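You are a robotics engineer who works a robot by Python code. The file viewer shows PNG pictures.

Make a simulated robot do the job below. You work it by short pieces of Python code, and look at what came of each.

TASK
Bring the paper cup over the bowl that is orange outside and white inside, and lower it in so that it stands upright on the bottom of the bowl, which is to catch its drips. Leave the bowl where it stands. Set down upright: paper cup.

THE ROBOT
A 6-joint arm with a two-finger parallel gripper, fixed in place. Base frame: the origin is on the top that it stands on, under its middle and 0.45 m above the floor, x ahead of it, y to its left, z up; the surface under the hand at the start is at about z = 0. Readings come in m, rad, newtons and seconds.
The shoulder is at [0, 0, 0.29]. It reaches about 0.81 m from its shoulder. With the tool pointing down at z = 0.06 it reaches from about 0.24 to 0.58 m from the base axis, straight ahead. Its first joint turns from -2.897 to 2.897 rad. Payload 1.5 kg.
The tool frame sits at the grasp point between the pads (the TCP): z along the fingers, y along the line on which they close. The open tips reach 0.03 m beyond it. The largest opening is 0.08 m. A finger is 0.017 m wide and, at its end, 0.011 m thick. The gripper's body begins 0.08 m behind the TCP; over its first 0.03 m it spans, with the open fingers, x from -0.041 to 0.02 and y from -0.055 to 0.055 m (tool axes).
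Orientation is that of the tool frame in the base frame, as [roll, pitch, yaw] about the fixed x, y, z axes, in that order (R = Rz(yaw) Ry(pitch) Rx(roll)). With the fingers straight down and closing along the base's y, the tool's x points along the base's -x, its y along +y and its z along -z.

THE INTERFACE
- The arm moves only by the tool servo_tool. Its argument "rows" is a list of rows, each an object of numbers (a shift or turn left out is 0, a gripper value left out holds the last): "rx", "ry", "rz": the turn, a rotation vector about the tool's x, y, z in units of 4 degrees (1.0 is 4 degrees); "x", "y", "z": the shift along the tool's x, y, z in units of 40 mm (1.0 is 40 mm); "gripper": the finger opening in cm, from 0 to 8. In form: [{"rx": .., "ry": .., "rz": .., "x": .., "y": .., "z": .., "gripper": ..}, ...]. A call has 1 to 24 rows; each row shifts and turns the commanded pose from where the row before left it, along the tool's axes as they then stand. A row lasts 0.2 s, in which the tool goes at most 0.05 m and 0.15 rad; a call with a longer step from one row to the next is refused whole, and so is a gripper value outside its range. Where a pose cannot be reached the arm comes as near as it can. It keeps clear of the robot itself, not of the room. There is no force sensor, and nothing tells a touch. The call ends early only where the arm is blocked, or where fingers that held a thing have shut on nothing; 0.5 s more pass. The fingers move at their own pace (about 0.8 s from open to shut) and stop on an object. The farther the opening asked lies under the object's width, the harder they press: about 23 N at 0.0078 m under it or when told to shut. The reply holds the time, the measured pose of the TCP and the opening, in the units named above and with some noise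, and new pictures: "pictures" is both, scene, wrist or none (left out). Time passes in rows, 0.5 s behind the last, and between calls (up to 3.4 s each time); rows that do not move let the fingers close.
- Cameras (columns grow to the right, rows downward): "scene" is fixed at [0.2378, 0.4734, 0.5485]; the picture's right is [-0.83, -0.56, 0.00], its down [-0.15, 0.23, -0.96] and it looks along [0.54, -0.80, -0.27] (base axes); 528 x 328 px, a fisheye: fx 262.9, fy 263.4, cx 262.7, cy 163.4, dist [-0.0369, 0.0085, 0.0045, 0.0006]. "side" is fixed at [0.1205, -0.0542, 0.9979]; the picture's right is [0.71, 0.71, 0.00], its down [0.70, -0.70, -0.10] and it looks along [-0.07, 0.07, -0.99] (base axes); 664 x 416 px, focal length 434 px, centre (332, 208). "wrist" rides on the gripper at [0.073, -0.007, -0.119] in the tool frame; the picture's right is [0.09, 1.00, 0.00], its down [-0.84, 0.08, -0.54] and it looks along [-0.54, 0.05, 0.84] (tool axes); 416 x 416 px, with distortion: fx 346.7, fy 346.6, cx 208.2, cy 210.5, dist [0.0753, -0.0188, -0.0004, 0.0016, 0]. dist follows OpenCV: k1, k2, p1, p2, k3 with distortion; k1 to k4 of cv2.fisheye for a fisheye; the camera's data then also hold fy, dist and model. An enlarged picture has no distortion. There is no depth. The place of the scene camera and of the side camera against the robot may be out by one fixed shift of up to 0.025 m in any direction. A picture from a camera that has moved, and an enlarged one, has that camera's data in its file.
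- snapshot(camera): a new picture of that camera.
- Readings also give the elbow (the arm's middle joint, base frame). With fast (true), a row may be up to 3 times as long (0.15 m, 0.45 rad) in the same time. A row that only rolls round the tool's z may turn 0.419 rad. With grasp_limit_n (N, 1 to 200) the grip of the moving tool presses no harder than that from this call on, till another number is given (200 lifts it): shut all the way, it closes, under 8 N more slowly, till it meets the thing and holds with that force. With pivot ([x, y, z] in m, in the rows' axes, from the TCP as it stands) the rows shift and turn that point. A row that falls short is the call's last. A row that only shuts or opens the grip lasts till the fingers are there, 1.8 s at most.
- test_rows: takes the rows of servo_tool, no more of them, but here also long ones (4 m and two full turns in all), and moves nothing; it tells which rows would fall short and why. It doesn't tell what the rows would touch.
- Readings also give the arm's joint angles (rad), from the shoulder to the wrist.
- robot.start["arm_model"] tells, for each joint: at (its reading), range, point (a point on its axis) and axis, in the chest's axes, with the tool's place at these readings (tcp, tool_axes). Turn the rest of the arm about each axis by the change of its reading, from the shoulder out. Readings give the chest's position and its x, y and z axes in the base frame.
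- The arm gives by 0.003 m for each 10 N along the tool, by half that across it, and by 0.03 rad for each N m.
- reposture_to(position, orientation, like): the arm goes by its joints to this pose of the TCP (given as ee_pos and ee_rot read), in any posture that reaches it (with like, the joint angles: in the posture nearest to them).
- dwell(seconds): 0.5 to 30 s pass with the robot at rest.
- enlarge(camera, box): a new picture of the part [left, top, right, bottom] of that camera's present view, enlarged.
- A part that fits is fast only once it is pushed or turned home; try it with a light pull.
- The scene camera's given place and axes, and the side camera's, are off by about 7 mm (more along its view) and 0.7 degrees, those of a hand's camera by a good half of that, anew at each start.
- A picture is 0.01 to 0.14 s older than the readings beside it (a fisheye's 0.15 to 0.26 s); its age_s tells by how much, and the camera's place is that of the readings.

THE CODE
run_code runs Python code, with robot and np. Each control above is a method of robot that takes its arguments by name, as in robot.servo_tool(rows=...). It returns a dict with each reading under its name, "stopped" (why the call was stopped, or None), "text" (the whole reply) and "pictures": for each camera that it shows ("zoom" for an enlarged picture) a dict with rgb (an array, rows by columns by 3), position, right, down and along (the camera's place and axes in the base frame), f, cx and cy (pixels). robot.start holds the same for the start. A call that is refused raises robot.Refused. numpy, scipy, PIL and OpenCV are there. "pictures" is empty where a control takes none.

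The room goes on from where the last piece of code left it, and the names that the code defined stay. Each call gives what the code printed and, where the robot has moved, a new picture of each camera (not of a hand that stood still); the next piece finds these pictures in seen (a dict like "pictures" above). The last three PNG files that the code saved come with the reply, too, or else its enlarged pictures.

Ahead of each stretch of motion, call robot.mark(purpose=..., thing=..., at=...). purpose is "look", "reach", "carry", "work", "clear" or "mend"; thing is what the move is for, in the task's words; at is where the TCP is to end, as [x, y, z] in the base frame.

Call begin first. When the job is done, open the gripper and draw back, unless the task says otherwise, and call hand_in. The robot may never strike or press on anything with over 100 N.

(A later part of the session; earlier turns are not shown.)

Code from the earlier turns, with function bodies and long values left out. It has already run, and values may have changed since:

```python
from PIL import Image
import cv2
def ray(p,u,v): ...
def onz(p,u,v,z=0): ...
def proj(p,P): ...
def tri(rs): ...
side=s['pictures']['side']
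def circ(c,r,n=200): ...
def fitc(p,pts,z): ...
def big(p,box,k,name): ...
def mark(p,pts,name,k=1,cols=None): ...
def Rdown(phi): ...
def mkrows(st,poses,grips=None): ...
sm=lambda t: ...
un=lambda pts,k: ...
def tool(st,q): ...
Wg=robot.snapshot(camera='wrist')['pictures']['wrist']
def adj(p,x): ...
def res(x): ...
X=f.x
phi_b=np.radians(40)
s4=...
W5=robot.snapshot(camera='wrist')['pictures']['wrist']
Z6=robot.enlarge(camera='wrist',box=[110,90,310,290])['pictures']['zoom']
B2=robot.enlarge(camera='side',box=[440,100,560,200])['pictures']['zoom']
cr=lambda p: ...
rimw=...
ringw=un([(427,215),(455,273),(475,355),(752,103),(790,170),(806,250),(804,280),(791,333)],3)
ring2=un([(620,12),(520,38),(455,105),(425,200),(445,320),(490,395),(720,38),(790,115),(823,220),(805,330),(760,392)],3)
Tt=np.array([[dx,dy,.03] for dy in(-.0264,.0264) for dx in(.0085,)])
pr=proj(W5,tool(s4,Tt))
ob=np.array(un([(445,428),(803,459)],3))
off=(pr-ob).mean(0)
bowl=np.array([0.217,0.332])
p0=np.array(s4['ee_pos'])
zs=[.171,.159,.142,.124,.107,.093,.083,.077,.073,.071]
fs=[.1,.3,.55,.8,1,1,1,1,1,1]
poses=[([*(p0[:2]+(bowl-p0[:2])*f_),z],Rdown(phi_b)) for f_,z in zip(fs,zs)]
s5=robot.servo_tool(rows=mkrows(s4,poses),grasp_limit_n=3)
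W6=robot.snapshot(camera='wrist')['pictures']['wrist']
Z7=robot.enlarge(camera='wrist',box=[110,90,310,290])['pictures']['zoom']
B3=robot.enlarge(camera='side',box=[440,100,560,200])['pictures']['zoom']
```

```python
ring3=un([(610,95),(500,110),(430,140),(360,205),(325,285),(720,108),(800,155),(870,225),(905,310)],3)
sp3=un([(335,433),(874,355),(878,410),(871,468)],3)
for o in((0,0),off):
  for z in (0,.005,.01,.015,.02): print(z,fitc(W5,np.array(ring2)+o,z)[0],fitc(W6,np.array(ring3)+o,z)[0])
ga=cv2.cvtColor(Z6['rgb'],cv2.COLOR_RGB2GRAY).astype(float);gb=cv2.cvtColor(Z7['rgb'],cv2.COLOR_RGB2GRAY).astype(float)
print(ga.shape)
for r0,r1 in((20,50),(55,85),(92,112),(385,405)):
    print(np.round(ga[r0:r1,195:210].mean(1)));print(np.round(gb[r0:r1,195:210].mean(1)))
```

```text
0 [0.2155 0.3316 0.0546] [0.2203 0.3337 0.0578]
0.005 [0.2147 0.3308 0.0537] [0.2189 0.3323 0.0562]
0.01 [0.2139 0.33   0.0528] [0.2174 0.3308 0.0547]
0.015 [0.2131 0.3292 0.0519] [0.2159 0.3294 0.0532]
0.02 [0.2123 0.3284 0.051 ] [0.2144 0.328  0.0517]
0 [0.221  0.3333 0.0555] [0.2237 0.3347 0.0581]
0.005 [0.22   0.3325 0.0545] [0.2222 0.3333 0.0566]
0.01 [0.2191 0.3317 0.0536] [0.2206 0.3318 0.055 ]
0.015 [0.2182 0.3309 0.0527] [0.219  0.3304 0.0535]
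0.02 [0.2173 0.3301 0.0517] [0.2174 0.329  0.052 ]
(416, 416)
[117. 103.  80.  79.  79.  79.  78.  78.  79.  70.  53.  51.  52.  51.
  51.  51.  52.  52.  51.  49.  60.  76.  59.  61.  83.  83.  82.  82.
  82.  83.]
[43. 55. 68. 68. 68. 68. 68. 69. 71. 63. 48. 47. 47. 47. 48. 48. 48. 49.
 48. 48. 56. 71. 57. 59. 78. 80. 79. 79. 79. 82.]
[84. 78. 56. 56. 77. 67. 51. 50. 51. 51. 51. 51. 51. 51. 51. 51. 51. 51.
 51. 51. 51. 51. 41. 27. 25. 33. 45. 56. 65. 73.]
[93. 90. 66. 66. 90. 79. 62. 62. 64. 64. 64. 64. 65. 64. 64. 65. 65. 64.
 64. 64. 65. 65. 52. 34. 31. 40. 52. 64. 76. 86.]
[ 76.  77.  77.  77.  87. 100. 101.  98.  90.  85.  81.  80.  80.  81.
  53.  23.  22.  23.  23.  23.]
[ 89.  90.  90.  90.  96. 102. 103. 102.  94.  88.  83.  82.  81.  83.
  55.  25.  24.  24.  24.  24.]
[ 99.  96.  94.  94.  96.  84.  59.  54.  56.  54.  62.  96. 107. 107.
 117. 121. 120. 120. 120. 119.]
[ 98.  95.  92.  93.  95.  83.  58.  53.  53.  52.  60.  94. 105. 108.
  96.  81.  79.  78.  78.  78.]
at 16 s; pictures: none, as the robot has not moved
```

```python
robot.mark(purpose='carry',thing='paper cup',at=[0.215,0.332,0.0686])
s6=robot.servo_tool(rows=[{'z':0.05}]);print(s6['text'])
Z8=robot.enlarge(camera='wrist',box=[110,90,310,290])['pictures']['zoom']
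robot.mark(purpose='clear',thing='paper cup',at=[0.215,0.332,0.2])
s7=robot.servo_tool(rows=[{'gripper':8}]+[{'z':-d/0.04} for d in (.006,.015,.023,.028,.028,.021,.010)]);print(s7['text'])
W7=robot.snapshot(camera='wrist')['pictures']['wrist']
B4=robot.enlarge(camera='side',box=[440,100,560,200])['pictures']['zoom']
Image.fromarray(np.clip(np.hstack([cv2.resize(Z7['rgb'],(600,600)),cv2.resize(Z8['rgb'],(600,600))])*1.7,0,255).astype('uint8')).save('a.png')
big(W7,(0,0,416,416),3,'b.png');big(B4,(0,0,664,416),2,'c.png')
```

```text
time_s: 17.0
ee_pos: [0.215, 0.3326, 0.0693]
ee_rot: [3.137, 0.005, -2.447]
finger_gap: 0.0528
joint angles: [-0.993, 0.67, 0.0, 1.861, -0.175, 0.702, 0.112]
elbow: [0.1175, 0.1742, 0.5076]
joints allow a turn about the tool's z of: [2.793, -3.142]
chest position: [0.0006, 0.0005, 0.29]
chest axes: [[1.0, 0.0, 0.0], [0.0, 1.0, 0.0], [0.0, 0.0, 1.0]]
time_s: 19.4
ee_pos: [0.2155, 0.331, 0.2005]
ee_rot: [3.136, 0.007, -2.445]
finger_gap: 0.0799
joint angles: [-0.991, 0.398, 0.0, 1.758, -0.307, 1.147, -0.019]
elbow: [0.0798, 0.1217, 0.5548]
joints allow a turn about the tool's z of: [2.967, -2.967]
chest position: [0.0006, 0.0005, 0.29]
chest axes: [[1.0, 0.0, 0.0], [0.0, 1.0, 0.0], [0.0, 0.0, 1.0]]
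at 19 s; pictures: scene, wrist, side, a.png, b.png, c.png
```

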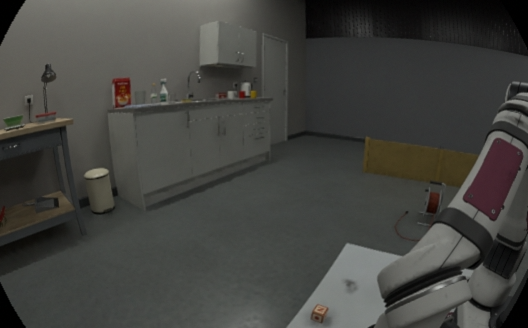

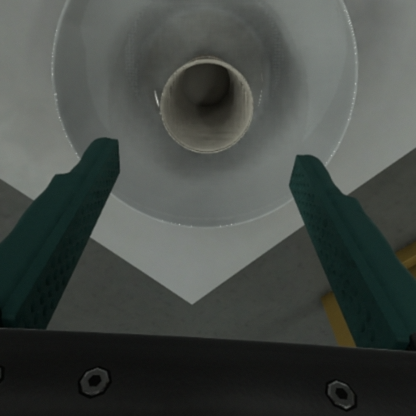

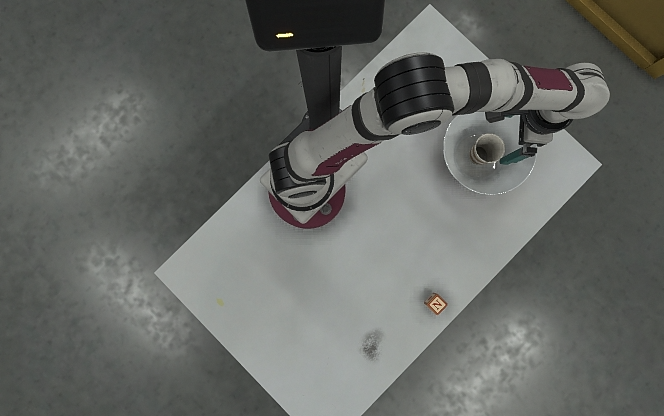

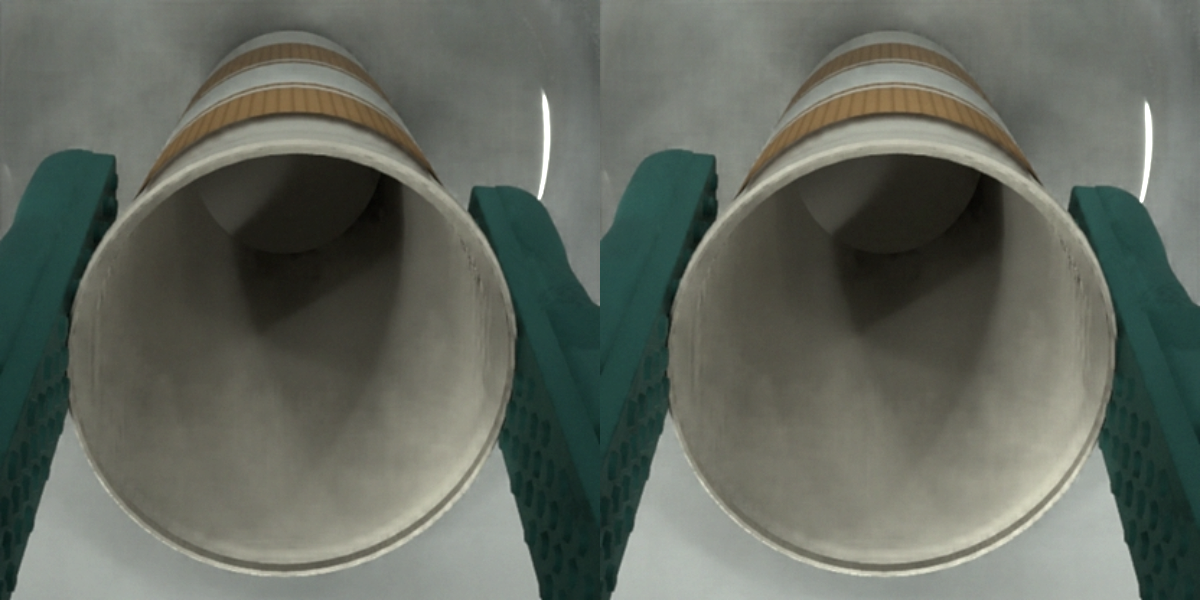

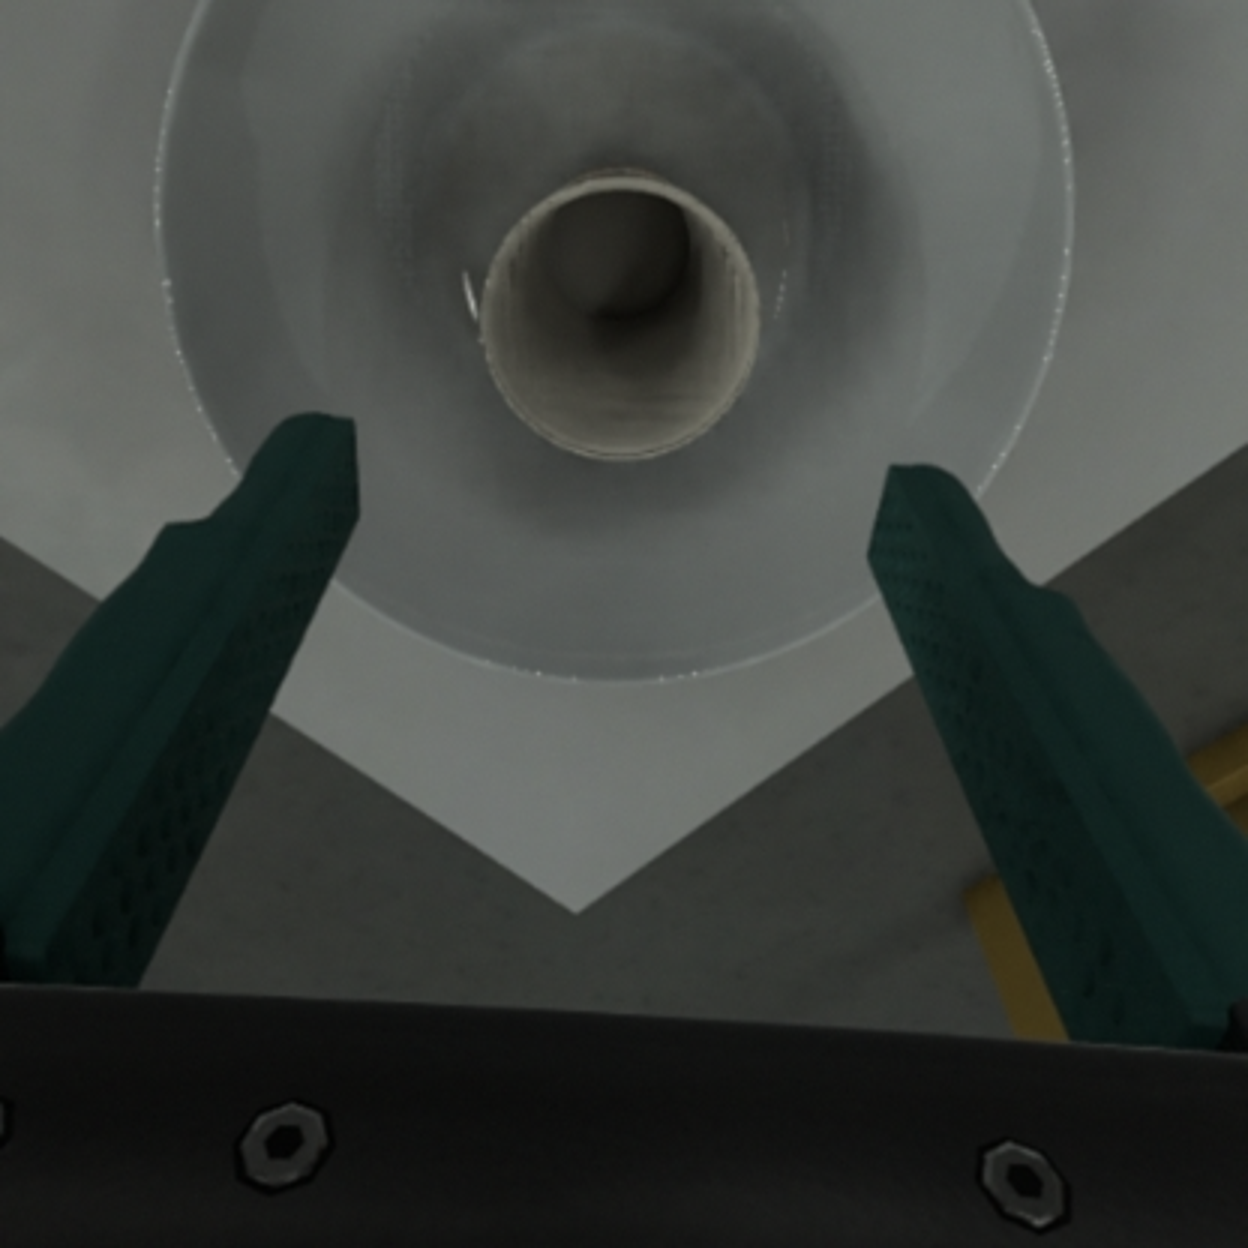

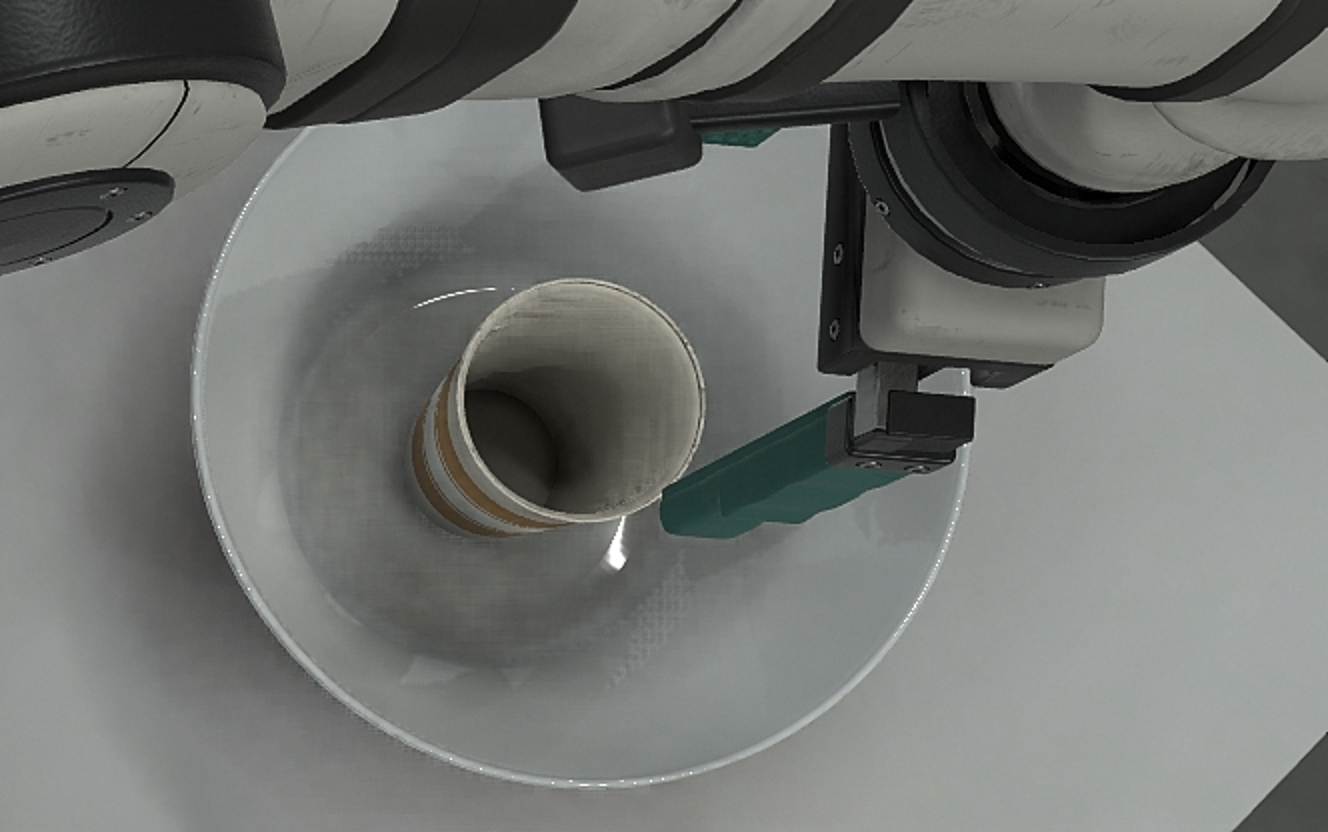

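Request:
hand_in()

```text
Handed in.
```

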